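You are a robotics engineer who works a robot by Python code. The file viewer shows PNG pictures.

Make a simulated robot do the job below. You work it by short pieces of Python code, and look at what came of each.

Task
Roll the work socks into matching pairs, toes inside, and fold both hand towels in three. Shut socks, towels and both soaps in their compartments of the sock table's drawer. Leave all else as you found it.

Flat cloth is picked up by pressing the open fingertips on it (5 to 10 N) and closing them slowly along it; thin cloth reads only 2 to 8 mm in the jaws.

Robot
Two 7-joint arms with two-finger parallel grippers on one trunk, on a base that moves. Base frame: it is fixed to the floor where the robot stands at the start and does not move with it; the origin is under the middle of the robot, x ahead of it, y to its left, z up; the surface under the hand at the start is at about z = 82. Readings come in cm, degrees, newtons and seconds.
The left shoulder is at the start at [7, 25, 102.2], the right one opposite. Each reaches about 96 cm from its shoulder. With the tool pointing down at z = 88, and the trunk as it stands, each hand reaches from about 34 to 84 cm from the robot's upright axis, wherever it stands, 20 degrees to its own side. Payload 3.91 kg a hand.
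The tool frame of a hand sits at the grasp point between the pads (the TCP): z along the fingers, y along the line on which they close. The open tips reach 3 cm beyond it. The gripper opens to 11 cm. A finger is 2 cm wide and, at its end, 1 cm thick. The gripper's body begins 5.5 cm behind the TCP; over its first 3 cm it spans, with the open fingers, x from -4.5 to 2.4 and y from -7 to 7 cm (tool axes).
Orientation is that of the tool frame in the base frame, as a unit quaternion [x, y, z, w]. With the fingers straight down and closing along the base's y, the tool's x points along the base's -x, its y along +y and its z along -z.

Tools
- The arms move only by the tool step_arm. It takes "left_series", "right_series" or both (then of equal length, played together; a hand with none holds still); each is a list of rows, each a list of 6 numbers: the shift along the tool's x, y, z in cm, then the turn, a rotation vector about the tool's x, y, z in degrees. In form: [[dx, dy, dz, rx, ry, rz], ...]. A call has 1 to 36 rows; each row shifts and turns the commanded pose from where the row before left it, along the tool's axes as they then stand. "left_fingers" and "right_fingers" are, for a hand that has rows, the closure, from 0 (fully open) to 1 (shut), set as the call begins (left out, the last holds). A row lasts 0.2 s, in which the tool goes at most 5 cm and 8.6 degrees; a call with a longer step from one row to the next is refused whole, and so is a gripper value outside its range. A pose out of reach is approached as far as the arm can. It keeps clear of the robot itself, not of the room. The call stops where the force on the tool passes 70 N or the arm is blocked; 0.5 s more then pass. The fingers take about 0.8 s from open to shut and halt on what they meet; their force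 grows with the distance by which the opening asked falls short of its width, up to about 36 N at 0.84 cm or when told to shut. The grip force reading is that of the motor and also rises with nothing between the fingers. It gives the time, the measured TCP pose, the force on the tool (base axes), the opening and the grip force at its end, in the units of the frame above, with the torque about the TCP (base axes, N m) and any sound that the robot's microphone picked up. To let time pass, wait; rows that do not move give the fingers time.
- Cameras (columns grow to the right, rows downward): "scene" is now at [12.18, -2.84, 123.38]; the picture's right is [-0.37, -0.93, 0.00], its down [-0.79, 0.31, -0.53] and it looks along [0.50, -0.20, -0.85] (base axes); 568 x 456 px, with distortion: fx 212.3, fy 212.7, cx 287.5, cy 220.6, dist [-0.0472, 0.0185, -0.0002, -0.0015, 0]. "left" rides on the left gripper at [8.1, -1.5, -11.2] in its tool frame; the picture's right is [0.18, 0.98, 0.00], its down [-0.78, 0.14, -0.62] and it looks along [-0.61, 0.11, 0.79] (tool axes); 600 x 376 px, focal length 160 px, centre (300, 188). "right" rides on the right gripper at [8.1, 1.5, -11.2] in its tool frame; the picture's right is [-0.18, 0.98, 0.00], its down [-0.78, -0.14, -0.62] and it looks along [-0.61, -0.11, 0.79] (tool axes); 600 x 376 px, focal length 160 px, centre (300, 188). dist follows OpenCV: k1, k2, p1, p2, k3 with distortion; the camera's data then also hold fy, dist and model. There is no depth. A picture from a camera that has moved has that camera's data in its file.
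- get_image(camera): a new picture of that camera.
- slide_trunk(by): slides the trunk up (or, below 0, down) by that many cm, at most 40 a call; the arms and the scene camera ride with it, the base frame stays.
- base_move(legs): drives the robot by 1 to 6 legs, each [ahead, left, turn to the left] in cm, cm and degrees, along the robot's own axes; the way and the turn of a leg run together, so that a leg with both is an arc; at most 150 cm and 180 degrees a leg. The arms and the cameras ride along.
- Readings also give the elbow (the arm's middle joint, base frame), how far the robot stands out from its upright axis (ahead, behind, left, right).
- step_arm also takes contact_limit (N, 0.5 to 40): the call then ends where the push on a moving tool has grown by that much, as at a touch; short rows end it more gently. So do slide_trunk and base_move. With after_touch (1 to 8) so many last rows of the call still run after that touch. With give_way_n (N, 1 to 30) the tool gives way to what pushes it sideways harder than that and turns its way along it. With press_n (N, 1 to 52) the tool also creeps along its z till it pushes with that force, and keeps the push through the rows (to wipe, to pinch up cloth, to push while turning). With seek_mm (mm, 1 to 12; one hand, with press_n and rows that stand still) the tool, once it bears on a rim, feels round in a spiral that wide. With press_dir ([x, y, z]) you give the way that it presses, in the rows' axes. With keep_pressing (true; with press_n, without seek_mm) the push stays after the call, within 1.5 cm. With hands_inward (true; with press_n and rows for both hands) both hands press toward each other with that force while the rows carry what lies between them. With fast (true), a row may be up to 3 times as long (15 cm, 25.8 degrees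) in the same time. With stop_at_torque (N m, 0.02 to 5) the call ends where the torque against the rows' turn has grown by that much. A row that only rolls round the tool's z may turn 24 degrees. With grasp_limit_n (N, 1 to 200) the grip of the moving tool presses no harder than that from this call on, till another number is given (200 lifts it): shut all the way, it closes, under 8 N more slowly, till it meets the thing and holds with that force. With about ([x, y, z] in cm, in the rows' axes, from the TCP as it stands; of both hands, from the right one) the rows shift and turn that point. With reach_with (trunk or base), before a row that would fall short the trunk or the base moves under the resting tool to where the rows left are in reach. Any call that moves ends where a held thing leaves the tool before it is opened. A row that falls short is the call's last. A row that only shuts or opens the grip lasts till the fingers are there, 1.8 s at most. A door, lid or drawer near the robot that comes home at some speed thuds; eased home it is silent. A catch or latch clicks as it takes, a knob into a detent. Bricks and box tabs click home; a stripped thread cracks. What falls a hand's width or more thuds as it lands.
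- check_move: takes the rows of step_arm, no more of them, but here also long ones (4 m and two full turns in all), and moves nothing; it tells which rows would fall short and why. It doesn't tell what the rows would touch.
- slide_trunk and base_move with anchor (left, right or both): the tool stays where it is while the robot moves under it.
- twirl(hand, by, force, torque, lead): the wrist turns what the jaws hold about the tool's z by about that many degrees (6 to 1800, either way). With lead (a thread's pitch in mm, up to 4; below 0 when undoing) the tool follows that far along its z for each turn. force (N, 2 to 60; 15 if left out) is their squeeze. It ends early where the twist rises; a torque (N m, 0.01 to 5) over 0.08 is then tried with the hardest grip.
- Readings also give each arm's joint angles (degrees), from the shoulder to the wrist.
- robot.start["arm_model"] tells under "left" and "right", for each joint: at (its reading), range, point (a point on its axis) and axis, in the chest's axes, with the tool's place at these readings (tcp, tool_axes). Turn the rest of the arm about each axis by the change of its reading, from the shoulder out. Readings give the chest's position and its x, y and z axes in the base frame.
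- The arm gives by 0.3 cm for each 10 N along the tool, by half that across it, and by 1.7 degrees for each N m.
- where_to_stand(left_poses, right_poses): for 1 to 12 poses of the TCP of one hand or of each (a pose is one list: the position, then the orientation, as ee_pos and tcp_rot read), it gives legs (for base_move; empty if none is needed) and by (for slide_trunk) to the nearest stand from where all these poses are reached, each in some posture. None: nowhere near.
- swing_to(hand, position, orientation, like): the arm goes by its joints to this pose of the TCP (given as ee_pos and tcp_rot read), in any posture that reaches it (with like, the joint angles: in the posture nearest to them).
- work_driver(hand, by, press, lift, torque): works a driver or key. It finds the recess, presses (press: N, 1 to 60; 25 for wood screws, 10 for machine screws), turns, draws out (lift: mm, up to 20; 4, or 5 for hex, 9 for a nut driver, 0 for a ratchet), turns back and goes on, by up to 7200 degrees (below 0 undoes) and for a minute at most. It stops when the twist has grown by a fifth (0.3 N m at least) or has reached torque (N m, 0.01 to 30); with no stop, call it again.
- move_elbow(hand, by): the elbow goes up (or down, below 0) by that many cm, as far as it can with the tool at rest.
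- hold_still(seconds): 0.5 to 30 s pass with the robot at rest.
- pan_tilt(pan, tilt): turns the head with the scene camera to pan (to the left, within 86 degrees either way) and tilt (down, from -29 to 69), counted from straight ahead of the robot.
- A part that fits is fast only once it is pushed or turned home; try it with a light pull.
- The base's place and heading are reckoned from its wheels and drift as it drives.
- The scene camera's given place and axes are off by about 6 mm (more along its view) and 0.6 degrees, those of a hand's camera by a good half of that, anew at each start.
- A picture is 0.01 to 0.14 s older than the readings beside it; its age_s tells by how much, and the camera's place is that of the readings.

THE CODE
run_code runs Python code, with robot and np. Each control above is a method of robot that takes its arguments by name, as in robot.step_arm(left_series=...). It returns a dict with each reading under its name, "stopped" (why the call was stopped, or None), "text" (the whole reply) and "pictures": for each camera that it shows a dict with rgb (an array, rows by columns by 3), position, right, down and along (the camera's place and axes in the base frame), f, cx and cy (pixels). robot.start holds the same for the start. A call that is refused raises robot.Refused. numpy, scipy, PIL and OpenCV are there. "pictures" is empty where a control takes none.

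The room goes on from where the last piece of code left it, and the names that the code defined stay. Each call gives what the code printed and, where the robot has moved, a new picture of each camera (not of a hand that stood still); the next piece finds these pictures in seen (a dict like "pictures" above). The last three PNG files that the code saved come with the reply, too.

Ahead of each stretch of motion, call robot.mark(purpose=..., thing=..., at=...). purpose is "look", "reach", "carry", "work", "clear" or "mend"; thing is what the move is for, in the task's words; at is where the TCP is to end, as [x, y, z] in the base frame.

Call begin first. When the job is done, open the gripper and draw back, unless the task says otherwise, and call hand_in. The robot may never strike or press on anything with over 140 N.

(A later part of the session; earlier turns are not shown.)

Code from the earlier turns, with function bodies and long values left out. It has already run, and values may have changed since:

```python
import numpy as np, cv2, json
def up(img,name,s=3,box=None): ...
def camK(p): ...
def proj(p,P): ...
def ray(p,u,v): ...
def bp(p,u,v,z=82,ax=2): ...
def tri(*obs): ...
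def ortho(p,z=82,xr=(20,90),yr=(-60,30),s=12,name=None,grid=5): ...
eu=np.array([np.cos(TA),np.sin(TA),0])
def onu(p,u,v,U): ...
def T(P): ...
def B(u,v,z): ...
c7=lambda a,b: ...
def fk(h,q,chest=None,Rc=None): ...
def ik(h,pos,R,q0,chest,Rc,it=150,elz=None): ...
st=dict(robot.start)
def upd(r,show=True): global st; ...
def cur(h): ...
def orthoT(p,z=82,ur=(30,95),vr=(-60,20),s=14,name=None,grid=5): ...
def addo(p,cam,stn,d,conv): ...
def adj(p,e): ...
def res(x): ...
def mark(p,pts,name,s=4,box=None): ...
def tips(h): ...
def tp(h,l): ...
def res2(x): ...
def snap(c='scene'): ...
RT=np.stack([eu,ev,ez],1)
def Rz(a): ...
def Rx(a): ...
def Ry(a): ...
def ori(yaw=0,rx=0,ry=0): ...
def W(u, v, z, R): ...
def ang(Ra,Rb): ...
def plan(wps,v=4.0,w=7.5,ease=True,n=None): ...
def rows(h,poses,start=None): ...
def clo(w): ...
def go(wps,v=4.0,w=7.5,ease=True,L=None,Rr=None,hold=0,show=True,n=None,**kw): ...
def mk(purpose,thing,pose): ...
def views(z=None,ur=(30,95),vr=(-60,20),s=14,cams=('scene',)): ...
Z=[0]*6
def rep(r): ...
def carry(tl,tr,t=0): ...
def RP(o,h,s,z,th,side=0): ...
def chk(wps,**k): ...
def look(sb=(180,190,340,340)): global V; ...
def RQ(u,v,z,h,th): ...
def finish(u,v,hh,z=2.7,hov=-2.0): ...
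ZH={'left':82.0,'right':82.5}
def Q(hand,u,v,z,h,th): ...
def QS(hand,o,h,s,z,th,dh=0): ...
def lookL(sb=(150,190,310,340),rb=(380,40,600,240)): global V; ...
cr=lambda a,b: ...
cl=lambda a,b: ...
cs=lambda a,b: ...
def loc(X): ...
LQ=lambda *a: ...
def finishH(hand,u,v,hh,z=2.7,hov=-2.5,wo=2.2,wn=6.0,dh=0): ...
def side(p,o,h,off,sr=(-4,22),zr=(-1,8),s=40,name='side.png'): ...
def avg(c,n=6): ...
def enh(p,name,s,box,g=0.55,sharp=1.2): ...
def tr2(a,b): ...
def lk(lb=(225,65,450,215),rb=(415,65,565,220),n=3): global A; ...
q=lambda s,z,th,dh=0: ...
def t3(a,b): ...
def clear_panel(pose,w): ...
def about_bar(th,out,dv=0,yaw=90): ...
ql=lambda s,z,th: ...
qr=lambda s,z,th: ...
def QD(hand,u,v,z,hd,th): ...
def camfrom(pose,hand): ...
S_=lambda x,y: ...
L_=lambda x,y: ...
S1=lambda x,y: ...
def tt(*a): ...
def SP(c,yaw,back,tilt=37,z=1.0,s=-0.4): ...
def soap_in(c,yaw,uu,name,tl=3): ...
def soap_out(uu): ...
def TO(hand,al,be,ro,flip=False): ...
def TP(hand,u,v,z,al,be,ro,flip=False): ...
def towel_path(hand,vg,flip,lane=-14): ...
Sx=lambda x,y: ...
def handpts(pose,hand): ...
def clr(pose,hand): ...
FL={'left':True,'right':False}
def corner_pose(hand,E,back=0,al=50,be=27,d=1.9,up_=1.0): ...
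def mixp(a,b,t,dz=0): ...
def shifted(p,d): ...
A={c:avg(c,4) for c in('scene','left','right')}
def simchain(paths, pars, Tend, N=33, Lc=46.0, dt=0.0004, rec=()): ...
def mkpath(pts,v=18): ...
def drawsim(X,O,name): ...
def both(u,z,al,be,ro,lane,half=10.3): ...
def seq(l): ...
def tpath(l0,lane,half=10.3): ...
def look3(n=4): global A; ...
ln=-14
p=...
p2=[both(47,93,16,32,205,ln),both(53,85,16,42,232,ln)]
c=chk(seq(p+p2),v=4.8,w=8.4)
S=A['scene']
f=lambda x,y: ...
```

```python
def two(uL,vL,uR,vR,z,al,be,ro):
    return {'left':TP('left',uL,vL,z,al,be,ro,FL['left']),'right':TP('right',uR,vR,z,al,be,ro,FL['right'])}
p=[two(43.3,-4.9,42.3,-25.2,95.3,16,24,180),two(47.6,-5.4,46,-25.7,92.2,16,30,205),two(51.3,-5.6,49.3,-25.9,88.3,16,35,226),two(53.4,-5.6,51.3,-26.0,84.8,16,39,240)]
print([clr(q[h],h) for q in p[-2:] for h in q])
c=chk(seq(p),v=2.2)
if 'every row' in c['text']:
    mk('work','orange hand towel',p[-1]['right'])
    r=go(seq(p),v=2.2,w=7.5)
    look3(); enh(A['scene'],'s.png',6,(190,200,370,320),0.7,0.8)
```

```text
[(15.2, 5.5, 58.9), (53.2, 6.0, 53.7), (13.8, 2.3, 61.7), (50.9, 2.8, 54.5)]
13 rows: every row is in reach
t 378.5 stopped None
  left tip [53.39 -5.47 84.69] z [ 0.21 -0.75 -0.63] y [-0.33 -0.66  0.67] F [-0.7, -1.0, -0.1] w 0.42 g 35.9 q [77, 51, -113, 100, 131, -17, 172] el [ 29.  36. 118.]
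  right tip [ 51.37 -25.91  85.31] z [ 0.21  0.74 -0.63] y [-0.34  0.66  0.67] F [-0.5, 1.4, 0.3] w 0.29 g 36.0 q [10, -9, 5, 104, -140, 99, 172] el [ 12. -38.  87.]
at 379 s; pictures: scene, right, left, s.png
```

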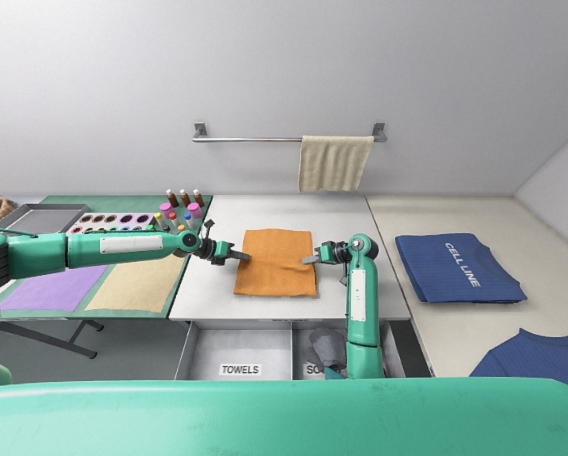

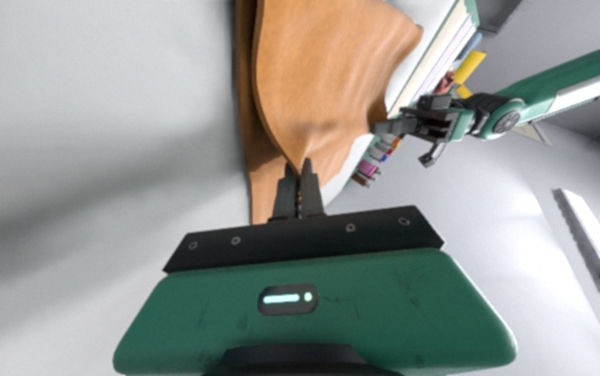

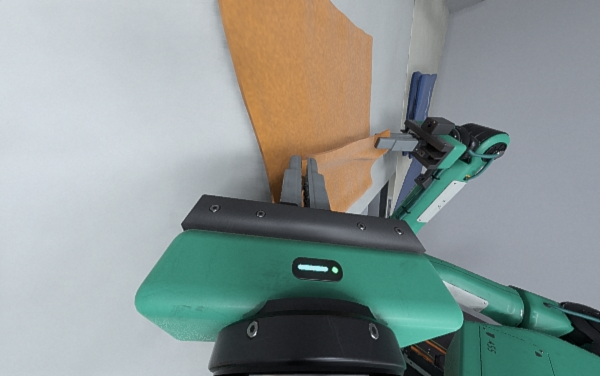

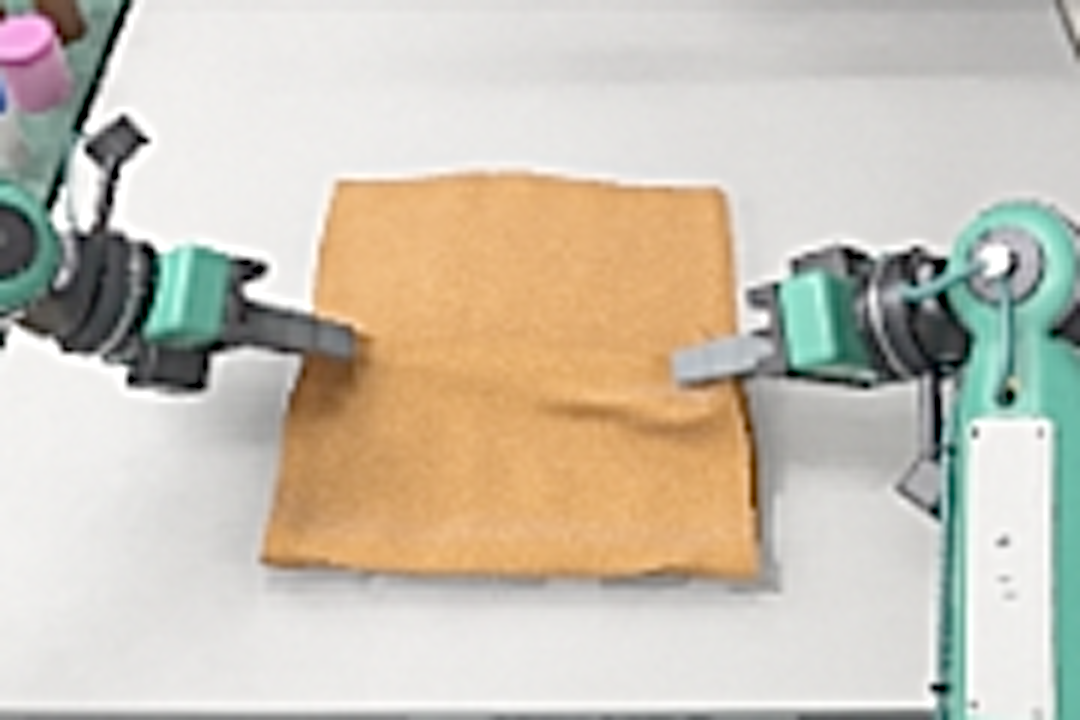

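```python
S=A['scene']; f=lambda x,y:(190+x/6-.5,200+y/6-.5)
for nm,px,z in(('BL',f(336,182),82.1),('Bmid',f(510,172),82.1),('BR',f(722,189),82.1),('crL',f(263,562),82.6),('crM',f(510,577),82.6),('crR',f(757,577),82.6),('Amid',f(510,343),84.5),('sideR',f(750,480),83.2),('sideR low',f(757,480),82.1)):
    print(nm,T(bp(S,*px,z)).round(1))
enh(A['left'],'l.png',4,(200,0,460,220),0.7,0.8); enh(A['right'],'r.png',4,(200,0,460,230),0.7,0.8)
def rel(h,dout,dz,du=0):
    p,R=cur(h); s=1 if h=='left' else -1; return (p+B(du,s*dout,dz)-B(0,0,0),R)
wp={'left':[rel('left',3.5,1.0),mixp(rel('left',4,1),Q('left',66.5,-4.9,2.5,180,0),0.5,4),Q('left',66.5,-4.9,2.5,180,0)],
    'right':[rel('right',4.2,1.0),mixp(rel('right',4.5,1),Q('right',65,-28,2.5,180,0),0.5,4),Q('right',65,-28,2.5,180,0)]}
c=chk(wp,v=3)
for th in(-20,20): print(th,Q('left',66,-5,0,180,th)[1][:,2]@eu)
```

```text
BL [69.2 -2.7 82.1]
Bmid [ 70.  -14.9  82.1]
BR [ 68.3 -29.8  82.1]
crL [40.9 -2.3 82.6]
crM [ 40.  -15.8  82.6]
crR [ 39.8 -29.3  82.6]
Amid [ 53.9 -15.5  84.5]
sideR [ 45.3 -29.3  83.2]
sideR low [ 45.9 -29.9  82.1]
15 rows: every row is in reach
-20 -0.3420201433256686
20 0.3420201433256686
at 379 s; pictures: scene, l.png, r.png
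```

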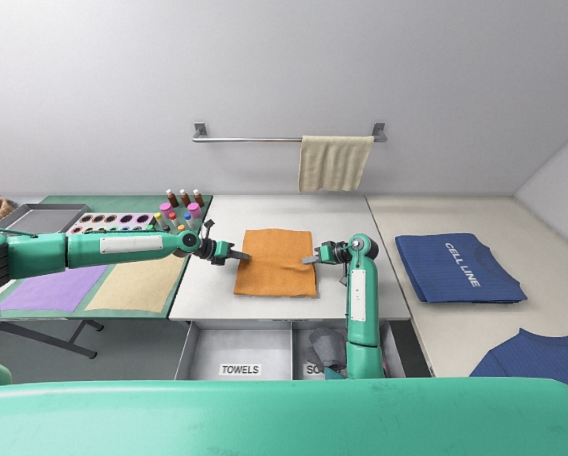

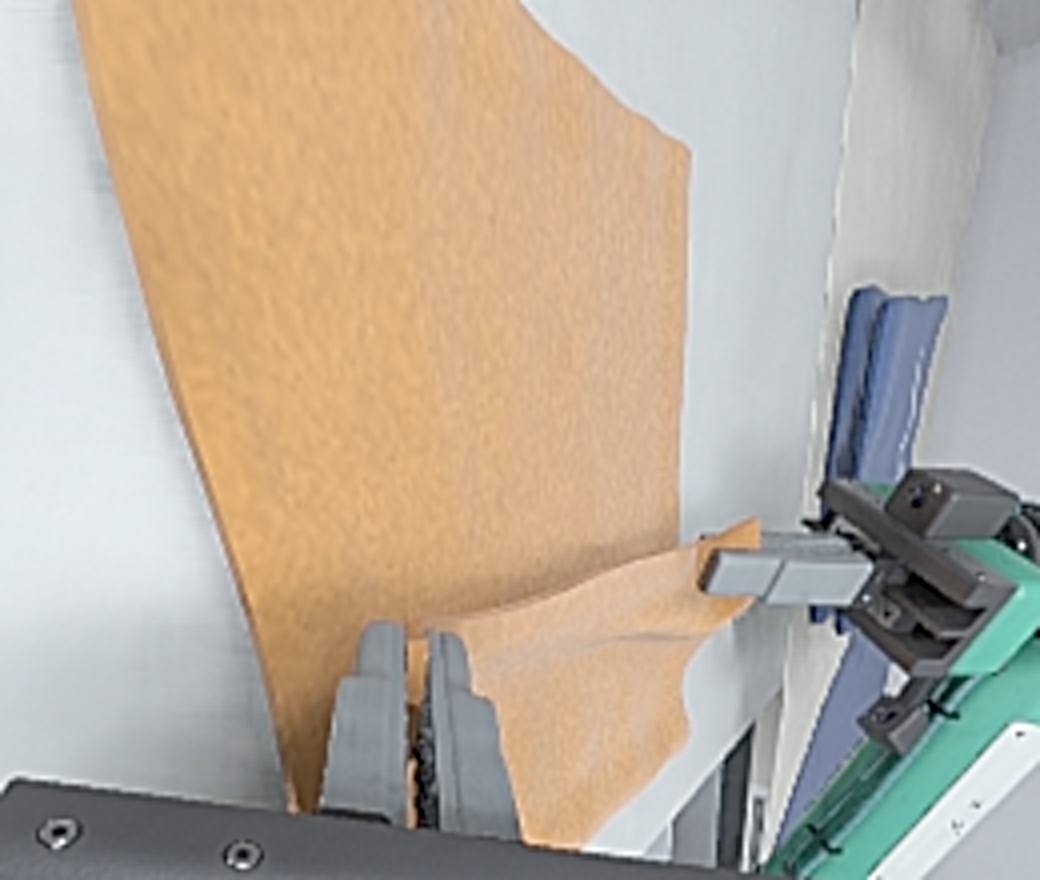

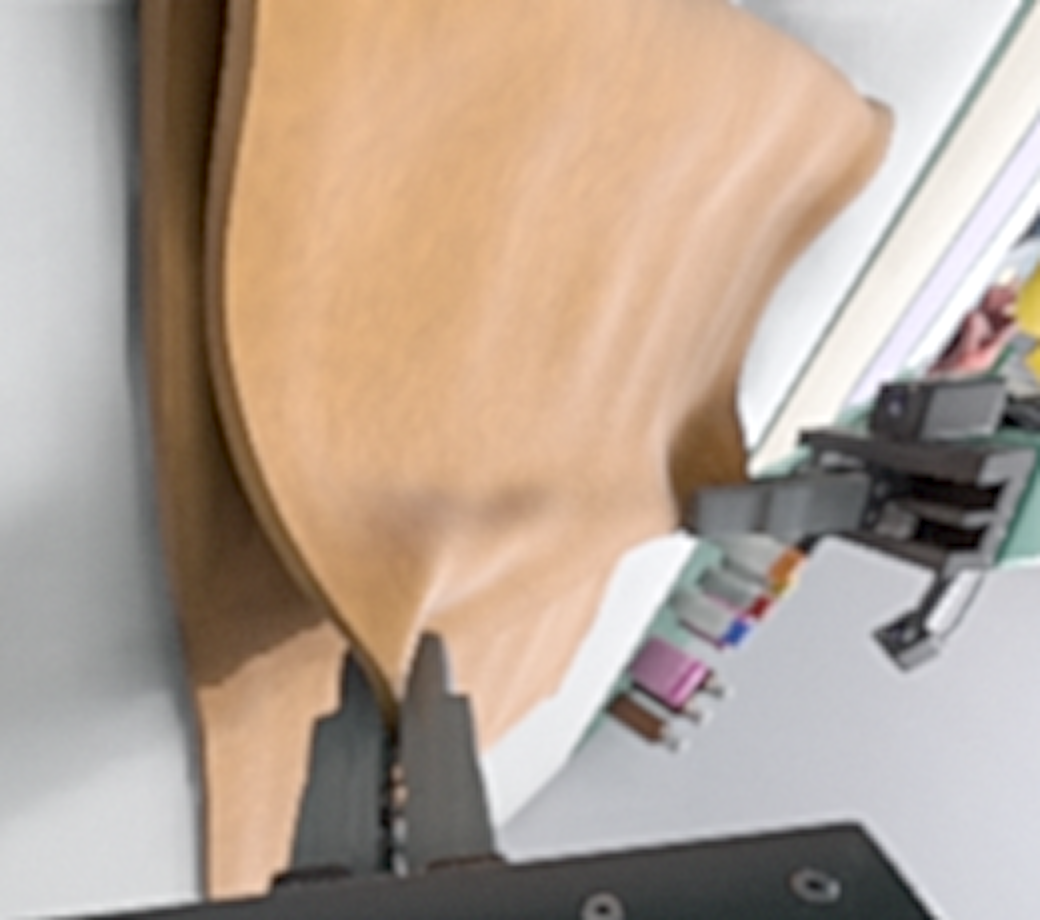

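```python
wl,wr=rel('left',3.6,1.0),rel('right',4.2,1.0)
mk('clear','orange hand towel',wr)
r=go({'left':[cur('left'),wl],'right':[cur('right'),wr]},v=1.6,L=2.0,Rr=2.0)
hl,hr=Q('left',66.6,-4.8,2.0,180,0),Q('right',65.8,-27.7,2.0,180,0)
mk('reach','orange hand towel',hr)
r=go({'left':[mixp(cur('left'),hl,0.5,3),hl],'right':[mixp(cur('right'),hr,0.5,3),hr]},v=3.5,L=3.5,Rr=3.5)
look3(); enh(A['scene'],'s.png',6,(190,200,370,320),0.7,0.8)
```

```text
t 380.3 stopped None
  left tip [53.38 -1.94 85.68] z [ 0.21 -0.75 -0.63] y [-0.33 -0.66  0.67] F [-0.6, 0.2, 0.0] w 2.01 g 0.1 q [77, 55, -112, 100, 135, -21, 167] el [ 27.  38. 119.]
  right tip [ 51.36 -30.13  86.32] z [ 0.21  0.74 -0.63] y [-0.34  0.66  0.67] F [-0.6, 0.2, 0.4] w 1.98 g 0.1 q [11, -6, 9, 105, -136, 102, 172] el [ 13. -40.  87.]
t 384.3 stopped None
  left tip [66.62 -4.72 84.04] z [-0. -0. -1.] y [-1. -0.  0.] F [-0.2, 0.1, -0.1] w 3.51 g 0.0 q [91, 17, -125, 66, 107, -59, 134] el [ 42.  16. 125.]
  right tip [ 65.79 -27.69  84.5 ] z [-0. -0. -1.] y [-1. -0.  0.] F [0.1, 0.0, 0.3] w 3.48 g 0.0 q [53, 10, -50, 65, -137, 99, 128] el [ 36. -49. 103.]
at 384 s; pictures: scene, right, left, s.png
```

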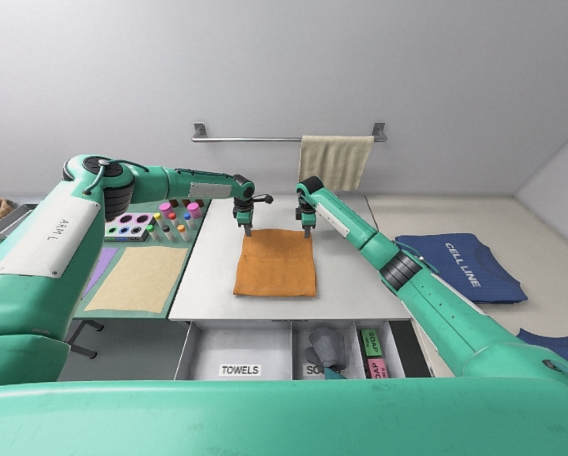

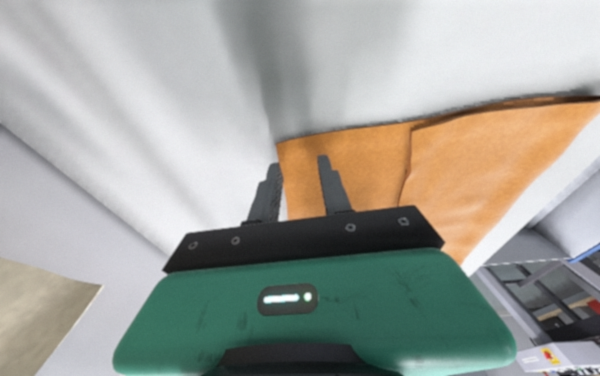

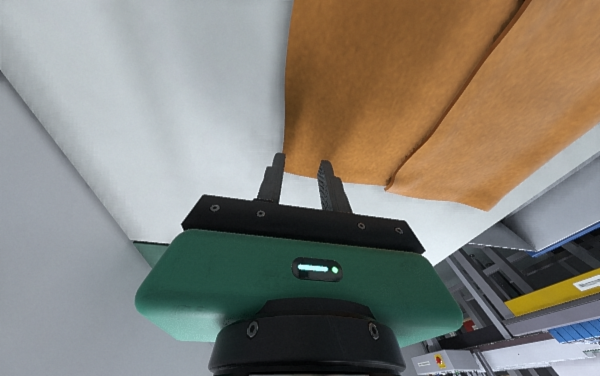

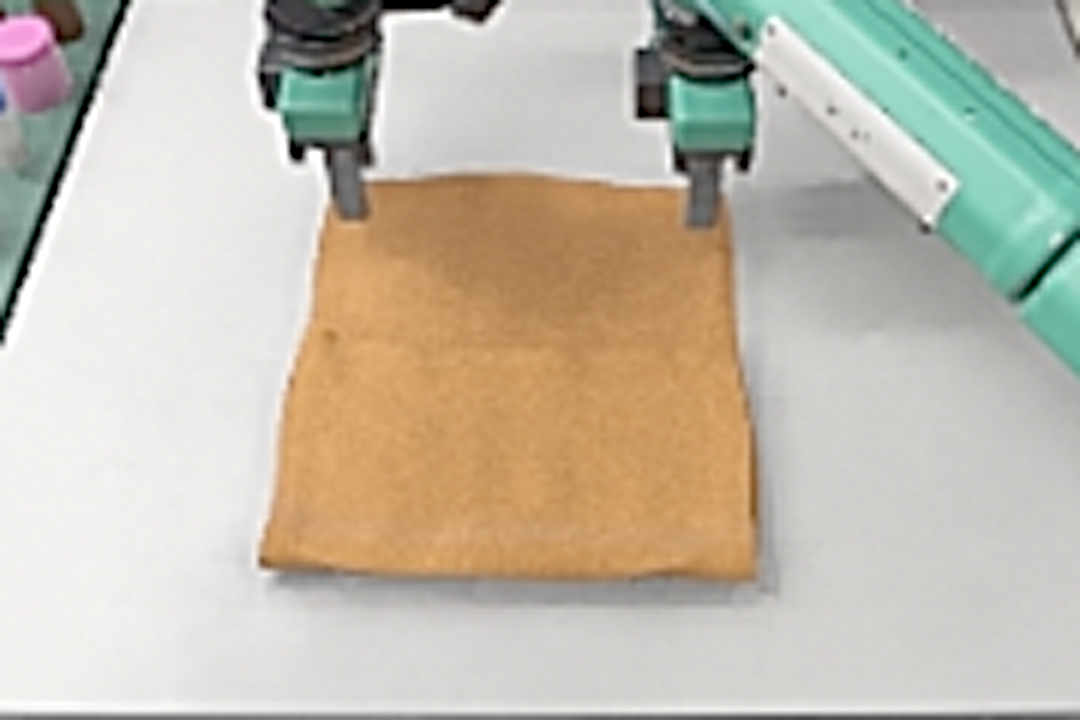

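```python
for h,pts in(('left',[(284,171),(284,140),(285,80),(293,2),(386,189),(440,126),(525,2),(488,210)]),('right',[(276,144),(284,185),(287,215),(412,128),(400,200),(598,98),(350,128)])):
    print(h,[T(bp(A[h],*q,82.15+(ZH[h]-82)*0+0.2)).round(1)[:2].tolist() for q in pts])
def tipmarks(h,z):
    p,R=cur(h); t=p+3*R[:,2]; w=st[h+'_opening'] if h+'_opening' in st else 3.5
    return [np.r_[(t+R@np.array([x,y,0]))[:2],z] for x in(-1,1) for y in(-2.75,-1.75,1.75,2.75)]
mark(A['left'],tipmarks('left',82.4),'l.png',5,(200,80,420,230)); mark(A['right'],tipmarks('right',82.8),'r.png',5,(220,80,440,230))
```

```text
left [[68.3, -2.7], [68.7, -6.4], [69.3, -11.6], [69.3, -15.9], [55.1, -2.4], [53.9, -10.6], [54.1, -18.7], [38.8, -1.5]]
right [[68.0, -29.5], [68.4, -24.2], [69.2, -19.0], [54.7, -28.7], [54.0, -19.2], [39.6, -28.6], [60.5, -29.8]]
at 384 s; pictures: l.png, r.png
```

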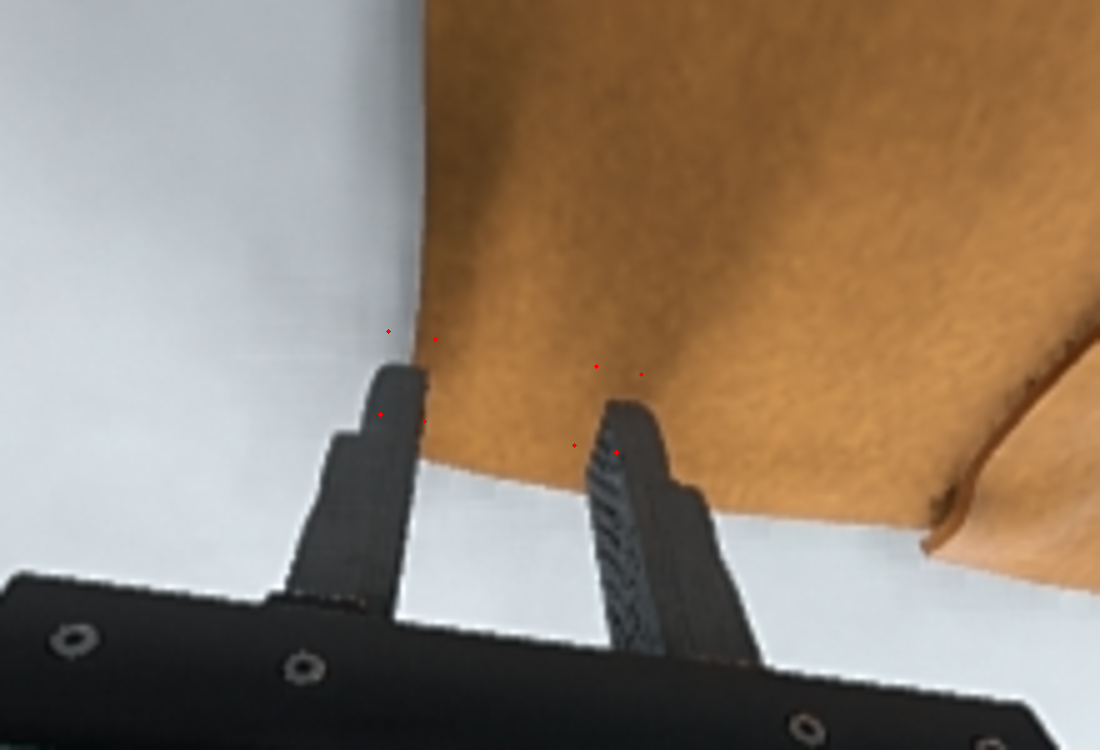

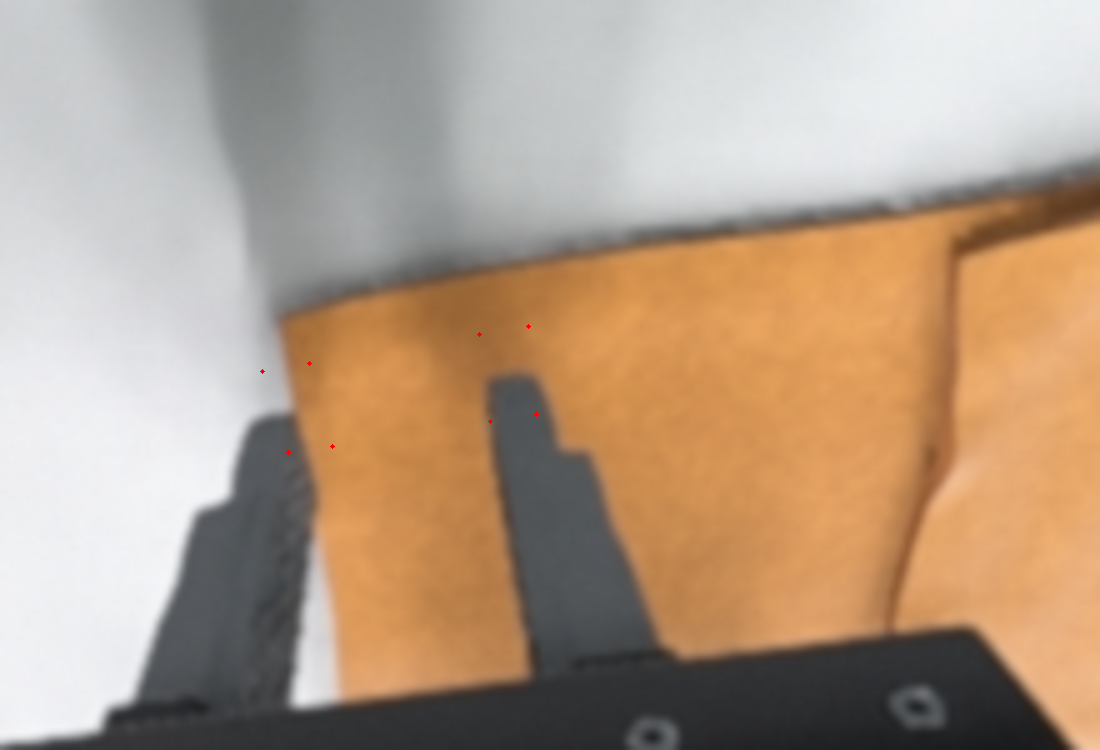

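```python
gl,gr=Q('left',65.85,-4.7,0.55,180,0),Q('right',65.45,-27.7,0.55,180,0)
mk('reach','orange hand towel',gr)
r=go({'left':[gl],'right':[gr]},n=2)
r=upd(robot.step_arm(left_series=[Z]*4,right_series=[Z]*4,press_n=7))
r=upd(robot.step_arm(left_series=[Z]*8,right_series=[Z]*8,left_fingers=1,right_fingers=1,grasp_limit_n=14,press_n=7))
look3(); enh(A['left'],'l.png',5,(200,80,420,230),0.7,0.8); enh(A['right'],'r.png',5,(200,80,420,230),0.7,0.8)
```

```text
t 385.3 stopped None
  left tip [65.81 -4.73 82.5 ] z [-0.  0. -1.] y [-1. -0.  0.] F [-0.3, 0.5, 0.5] w 3.51 g 0.0 q [89, 18, -123, 67, 103, -59, 136] el [ 42.  17. 124.]
  right tip [ 65.51 -27.66  83.03] z [-0. -0. -1.] y [-1. -0.  0.] F [-0.1, 0.1, 0.4] w 3.48 g 0.1 q [52, 10, -50, 65, -137, 98, 128] el [ 35. -49. 102.]
t 386.2 stopped None
  left tip [65.81 -4.68 82.33] z [ 0. -0. -1.] y [-1. -0. -0.] F [-1.5, 0.5, 8.1] w 3.5 g 0.1 q [89, 18, -123, 67, 103, -59, 136] el [ 42.  17. 123.]
  right tip [ 65.51 -27.64  82.76] z [ 0. -0. -1.] y [-1. -0. -0.] F [-0.7, -0.7, 7.2] w 3.48 g 0.0 q [52, 10, -50, 64, -138, 97, 128] el [ 35. -49. 102.]
t 389.7 stopped None
  left tip [65.86 -4.73 82.35] z [ 0. -0. -1.] y [-1. -0. -0.] F [0.3, 0.3, 6.6] w 0.46 g 15.9 q [89, 18, -123, 67, 103, -59, 136] el [ 42.  17. 123.]
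  right tip [ 65.49 -27.63  82.75] z [-0.    0.01 -1.  ] y [-1. -0.  0.] F [-1.6, 0.9, 7.9] w 0.46 g 16.5 q [52, 10, -50, 64, -137, 97, 127] el [ 35. -49. 102.]
at 390 s; pictures: scene, right, left, l.png, r.png
```

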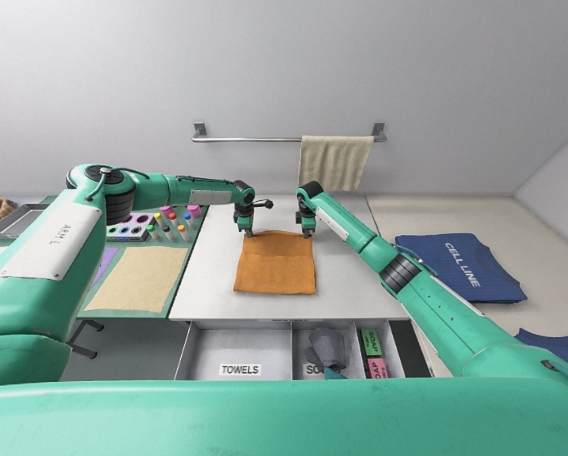

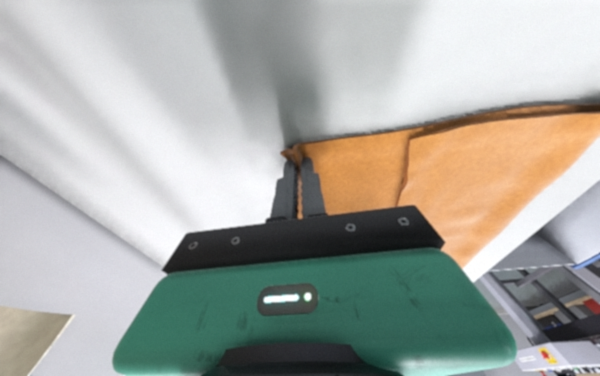

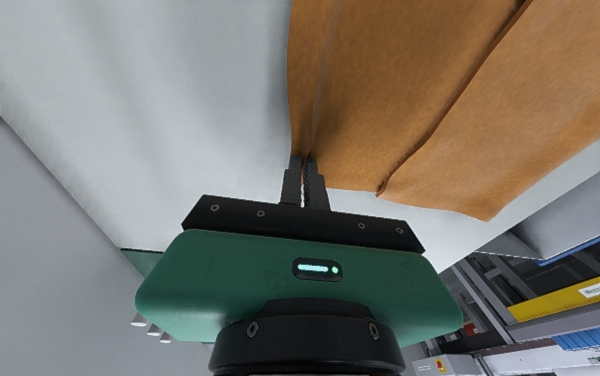

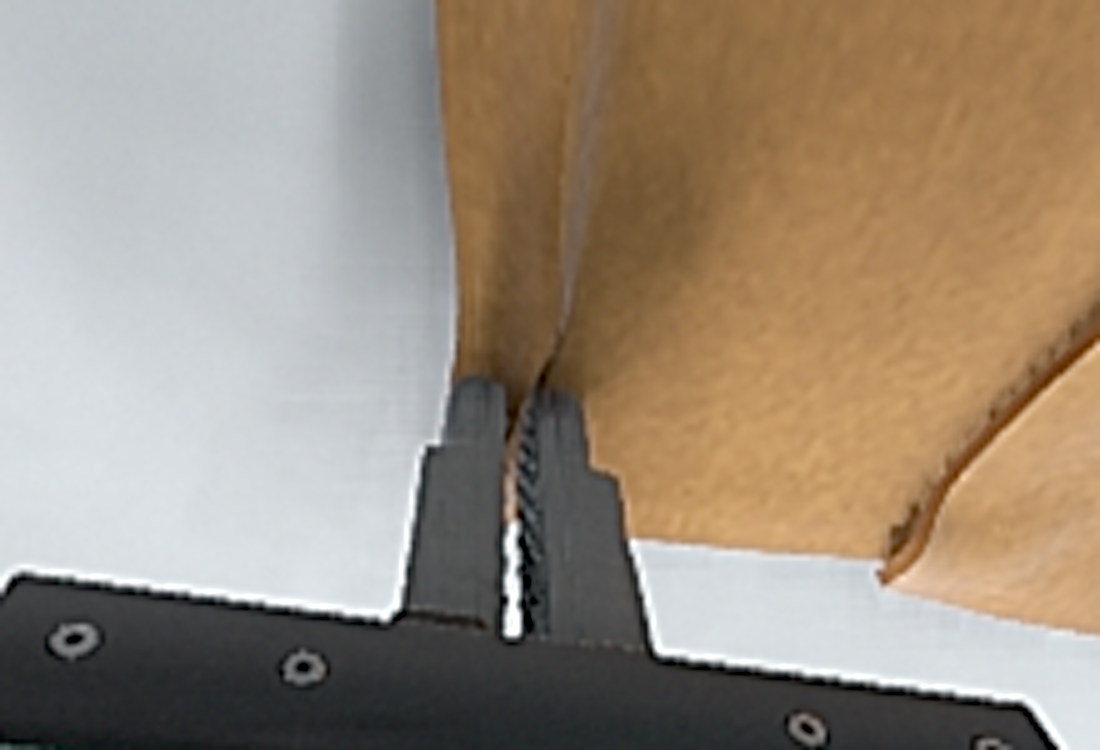

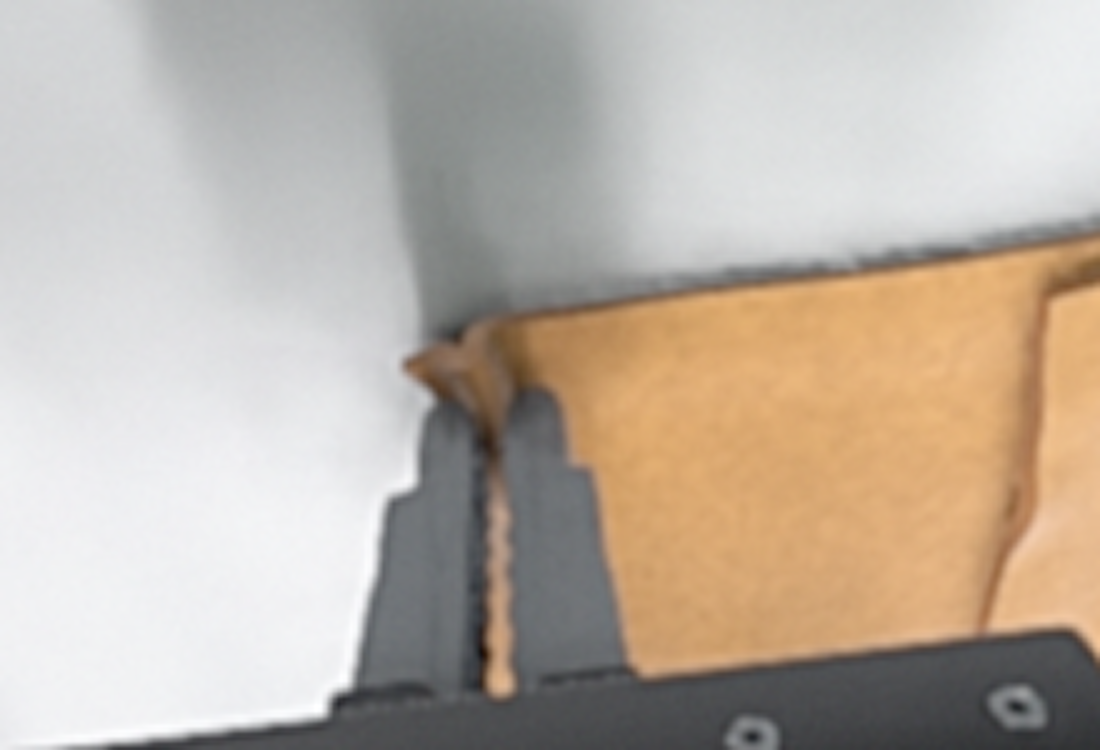

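```python
for h,pts in(('left',[(376.5,195),(440,128),(525,2),(488,220)]),('right',[(410,140),(398,203),(598,112)])):
    print(h,[T(bp(A[h],*q,ZH[h]+0.9)).round(1)[:2].tolist() for q in pts])
enh(A['scene'],'s.png',6,(190,200,370,320),0.7,0.8)
def qq(uL,vL,uR,vR,z,th,hd=180): return {'left':Q('left',uL,vL,z,hd,th),'right':Q('right',uR,vR,z,hd,th)}
p=[qq(64.6,-4.6,64.3,-27.8,4,0),qq(60.5,-4.5,60.3,-27.8,8,5),qq(55.5,-4.4,55.3,-27.7,8.8,15),qq(50.3,-4.3,50.1,-27.6,6.2,30),qq(47.7,-4.2,47.5,-27.5,2.5,40)]
print([clr(q[h],h) for q in p[-2:] for h in q])
c=chk(seq(p+[qq(42,-4.2,42,-27.5,3.2,40)]),v=2.2)
```

```text
left [[56.9, -2.9], [55.2, -10.8], [55.4, -17.9], [40.8, -1.7]]
right [[56.0, -28.9], [55.6, -21.6], [42.8, -28.7]]
[(26.9, 10.0, 52.6), (47.5, 10.5, 52.4), (28.3, 4.4, 48.1), (48.4, 4.9, 47.9)]
17 rows: right hand would fall short: row 13, 14, 16 (row 13: joint 5, 7 at its end (1 is at the shoulder); short by 1.1 cm and 2.0 degrees; another posture of the arm reaches the last pose; with reach_with the robot looks for a place from which the rows are in reach)
at 390 s; pictures: scene, s.png
```

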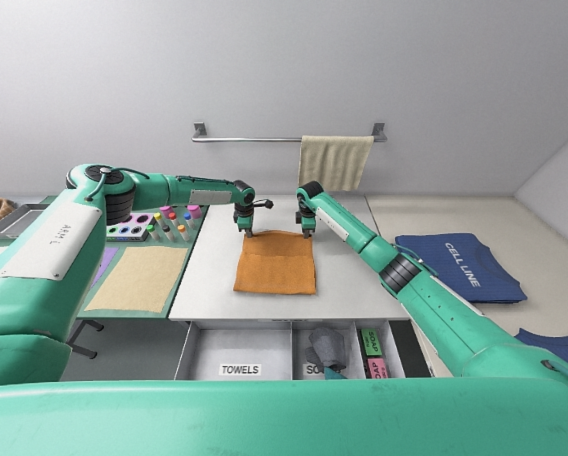

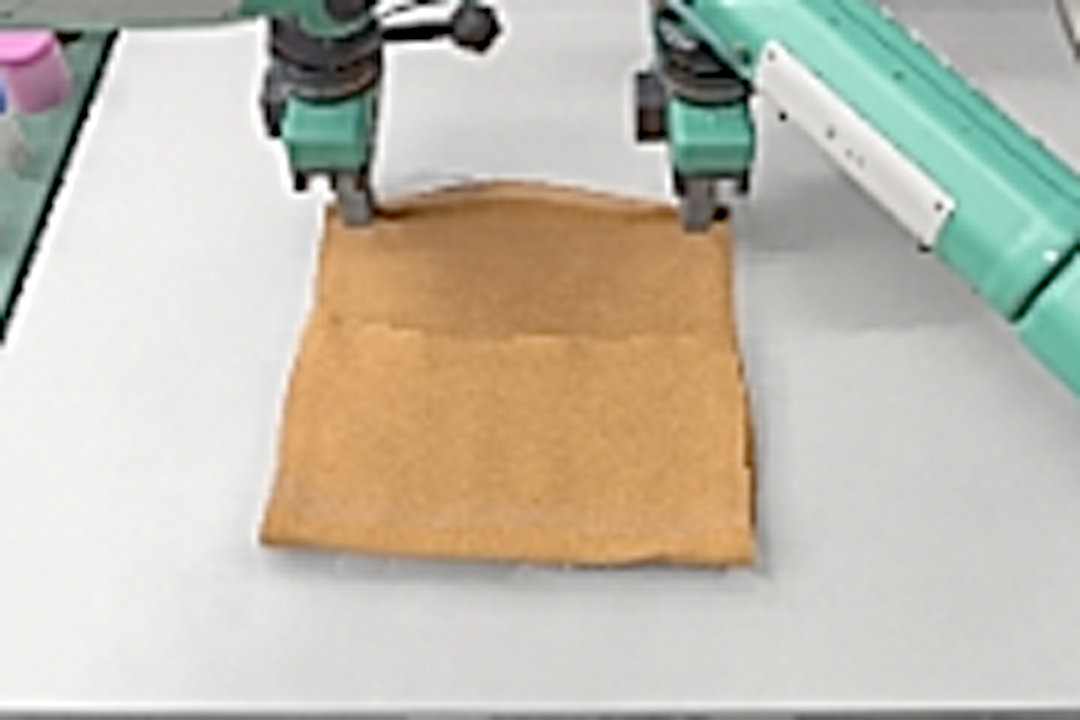

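```python
def QQ(hand,u,v,z,hd,th,ry=0): return W(u,v,ZH[hand]+z,ori(hd-90,th,ry))
def qq(uL,vL,uR,vR,z,th,hd=180,ryL=0,ryR=0): return {'left':QQ('left',uL,vL,z,hd,th,ryL),'right':QQ('right',uR,vR,z,hd,th,ryR)}
print(QQ('right',50,-27,2,180,0,20)[1][:,2]@RT)
for th,ry in((40,-15),(40,15),(30,0),(30,-15),(22,0)):
    p=[qq(64.6,-4.6,64.3,-27.8,4,0),qq(61,-4.5,60.3,-27.8,8,th*.12,ryR=ry*.2),qq(56.2,-4.4,55.3,-27.7,8.6,th*.4,ryR=ry*.5),qq(51,-4.3,50,-27.6,6.0,th*.75,ryR=ry*.8),qq(48.4,-4.2,47.3,-27.5,2.4,th,ryR=ry),qq(42.5,-4.2,41.5,-27.5,3.2,th,ryR=ry)]
    print(th,ry); c=chk(seq(p),v=2.2)
```

```text
[-7.41395856e-17 -3.42020143e-01 -9.39692621e-01]
40 -15
17 rows: right hand would fall short: row 13, 14, 16 (row 13: joint 5 at its end (1 is at the shoulder); short by 0.8 cm and 2.0 degrees; another posture of the arm reaches the last pose; with reach_with the robot looks for a place from which the rows are in reach)
40 15
17 rows: right hand would fall short: row 13, 14, 16 (row 13: joint 5, 7 at its end (1 is at the shoulder); short by 2.1 cm and 4.0 degrees; another posture of the arm reaches the last pose; with reach_with the robot looks for a place from which the rows are in reach)
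30 0
17 rows: every row is in reach
30 -15
17 rows: every row is in reach
22 0
17 rows: every row is in reach
at 390 s; pictures: scene
```

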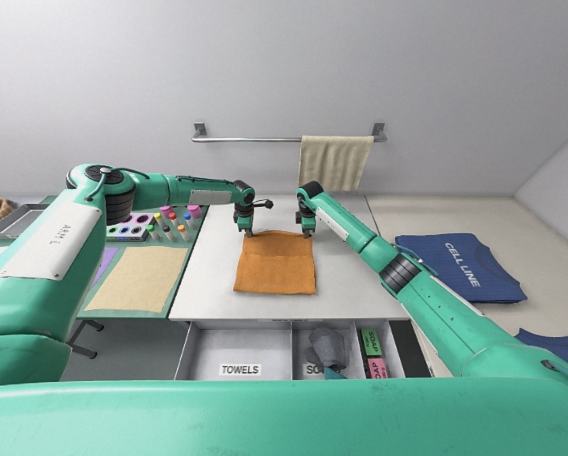

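```python
th=30
p=[qq(64.8,-4.6,64.4,-27.8,4,0),qq(61.2,-4.5,60.5,-27.8,7.8,4),qq(56.4,-4.4,55.5,-27.7,8.5,12),qq(51.2,-4.3,50.1,-27.6,6.0,23),qq(48.4,-4.2,47.3,-27.5,2.3,th)]
mk('work','orange hand towel',p[-1]['right'])
r=go(seq(p),v=2.0,L=0,Rr=0,grasp_limit_n=30)
look3(); enh(A['scene'],'s.png',6,(190,200,370,320),0.7,0.8); enh(A['left'],'l.png',4,(160,0,460,230),0.7,0.8); enh(A['right'],'r.png',4,(160,30,460,230),0.7,0.8)
```

```text
t 393.2 stopped None
  left tip [48.27 -4.21 84.08] z [ 0.49 -0.   -0.87] y [-0.87  0.   -0.49] F [-0.2, -1.8, -0.8] w 0.38 g 35.8 q [55, 43, -87, 121, 28, -80, 172] el [ 28.  32. 108.]
  right tip [ 47.26 -27.39  84.42] z [ 0.5  -0.01 -0.87] y [-0.87 -0.   -0.5 ] F [-0.3, 2.5, 0.6] w 0.36 g 35.7 q [37, 30, -68, 119, -163, 94, 161] el [ 25. -62.  97.]
at 393 s; pictures: scene, right, left, s.png, l.png, r.png
```

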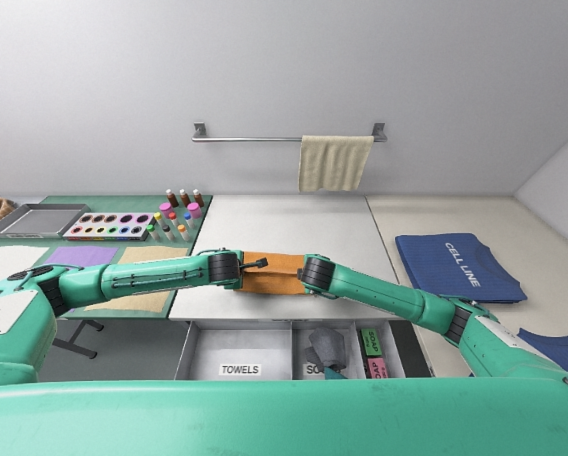

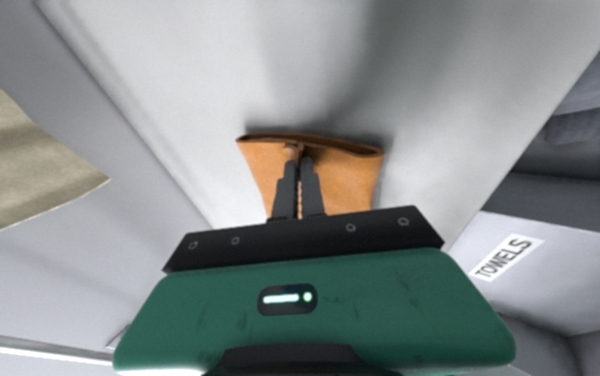

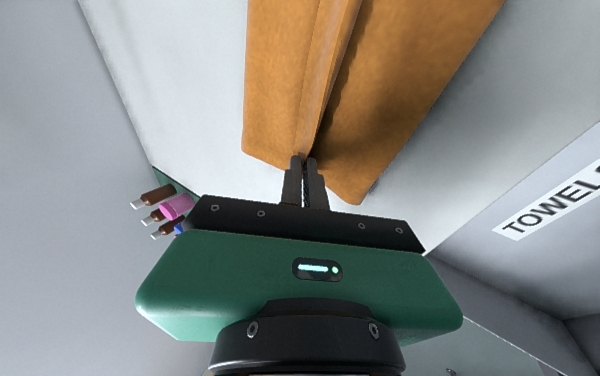

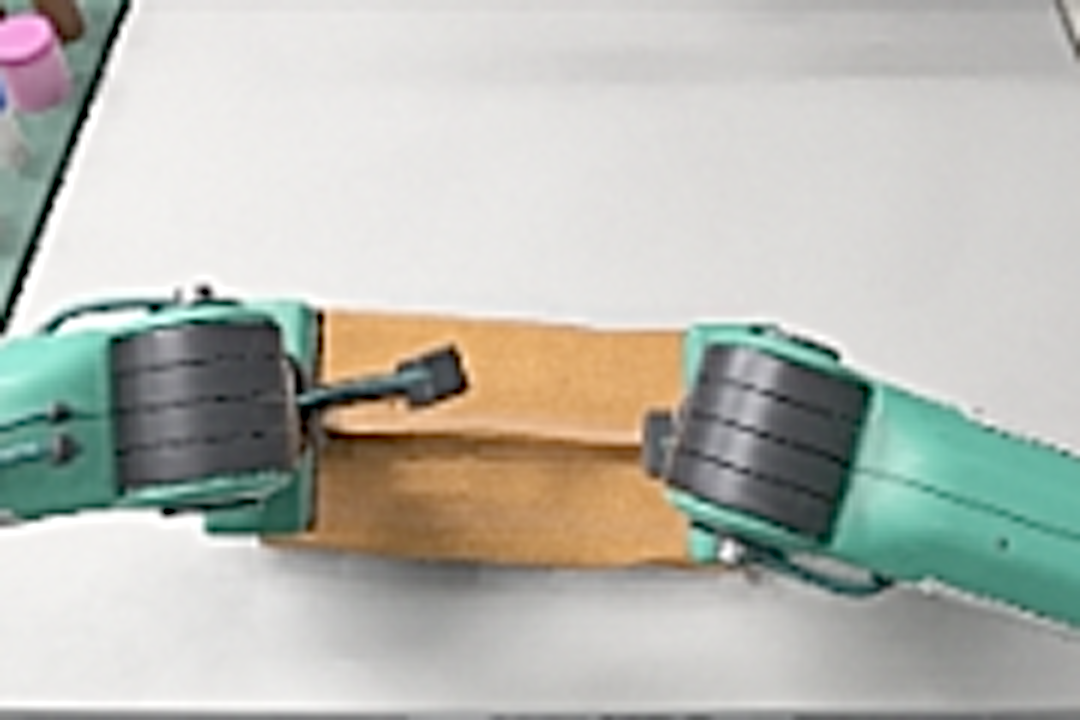

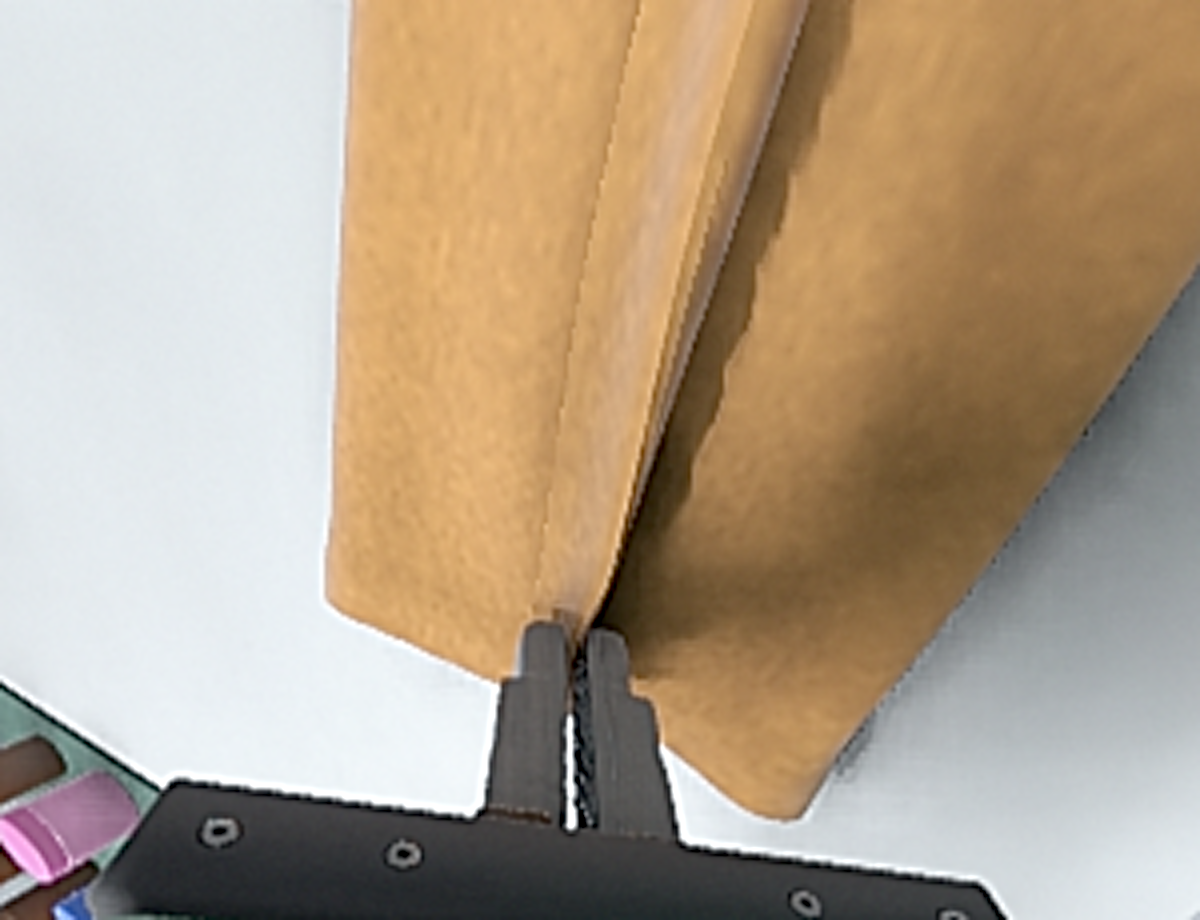

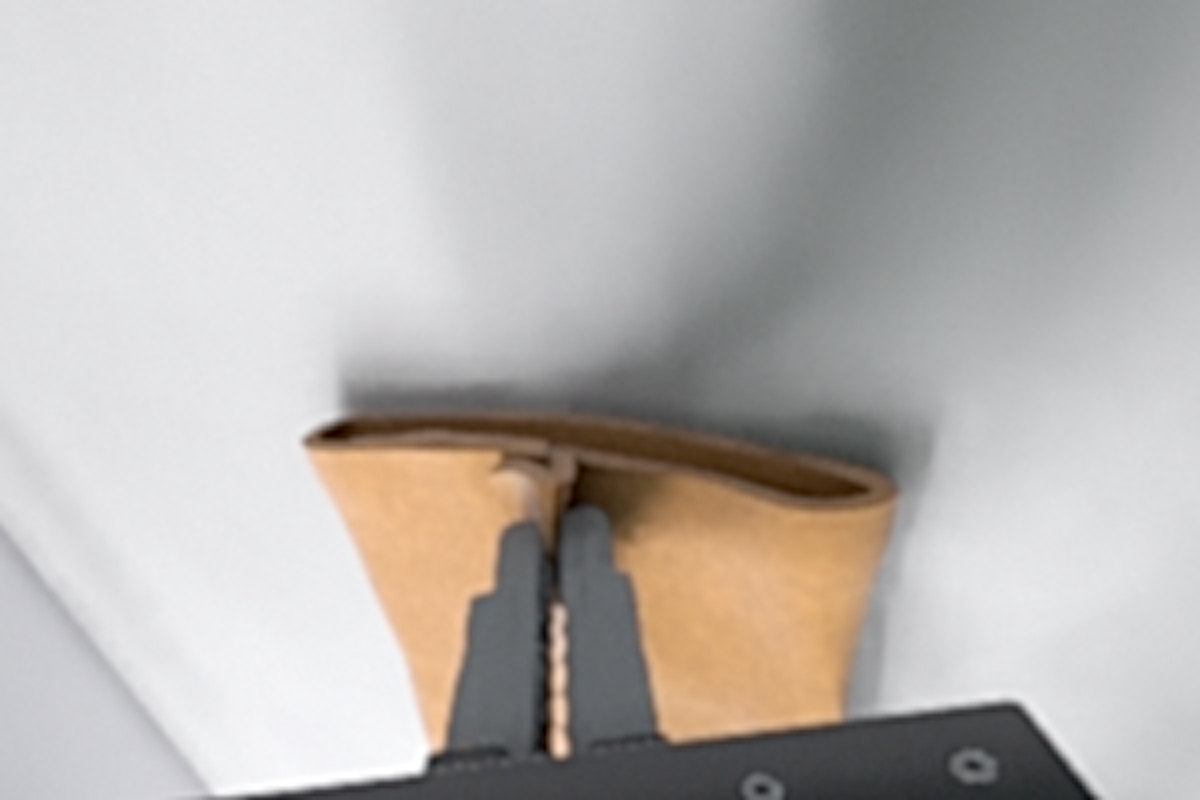

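```python
print('L',[T(bp(A['left'],160+x/4,y/4,83.1)).round(1)[:2].tolist() for x,y in((327,598),(352,5),(800,820),(1195,275))])
print('R',[T(bp(A['right'],160+x/4,30+y/4,83.5)).round(1)[:2].tolist() for x,y in((305,442),(420,730),(895,490),(843,715))])
p=[qq(48.3,-4.2,47.3,-27.5,2.2,30),qq(44.5,-4.2,43.5,-27.5,2.1,28),qq(41.5,-4.2,40.5,-27.5,3.0,22),qq(41,-4.2,40,-27.5,5.5,14)]
mk('clear','orange hand towel',p[-1]['right'])
r=go({h:[p[0][h]] for h in p[0]},n=1,hold=1,L=2.0,Rr=2.0,grasp_limit_n=200,show=False)
r=go(seq(p[1:]),v=1.6)
look3(); enh(A['scene'],'s.png',6,(190,200,370,320),0.7,0.8); enh(A['left'],'l.png',4,(100,0,400,230),0.7,0.8); enh(A['right'],'r.png',4,(100,30,400,230),0.7,0.8)
```

```text
L [[57.4, -2.2], [56.0, -15.4], [41.4, -2.2], [40.4, -13.7]]
R [[56.6, -29.2], [57.3, -16.2], [40.2, -29.0], [40.6, -23.0]]
t 395.9 stopped None
  left tip [40.99 -4.14 87.55] z [ 0.25  0.   -0.97] y [-0.97  0.   -0.25] F [-0.4, 0.3, -0.6] w 1.98 g 0.0 q [39, 40, -62, 128, 40, -100, 161] el [ 24.  30. 101.]
  right tip [ 39.97 -27.42  88.01] z [ 0.25  0.   -0.97] y [-0.97 -0.01 -0.25] F [-0.3, 0.1, 0.2] w 1.98 g 0.0 q [37, 28, -62, 126, -145, 108, 162] el [ 25. -61.  97.]
at 396 s; pictures: scene, right, left, s.png, l.png, r.png
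```

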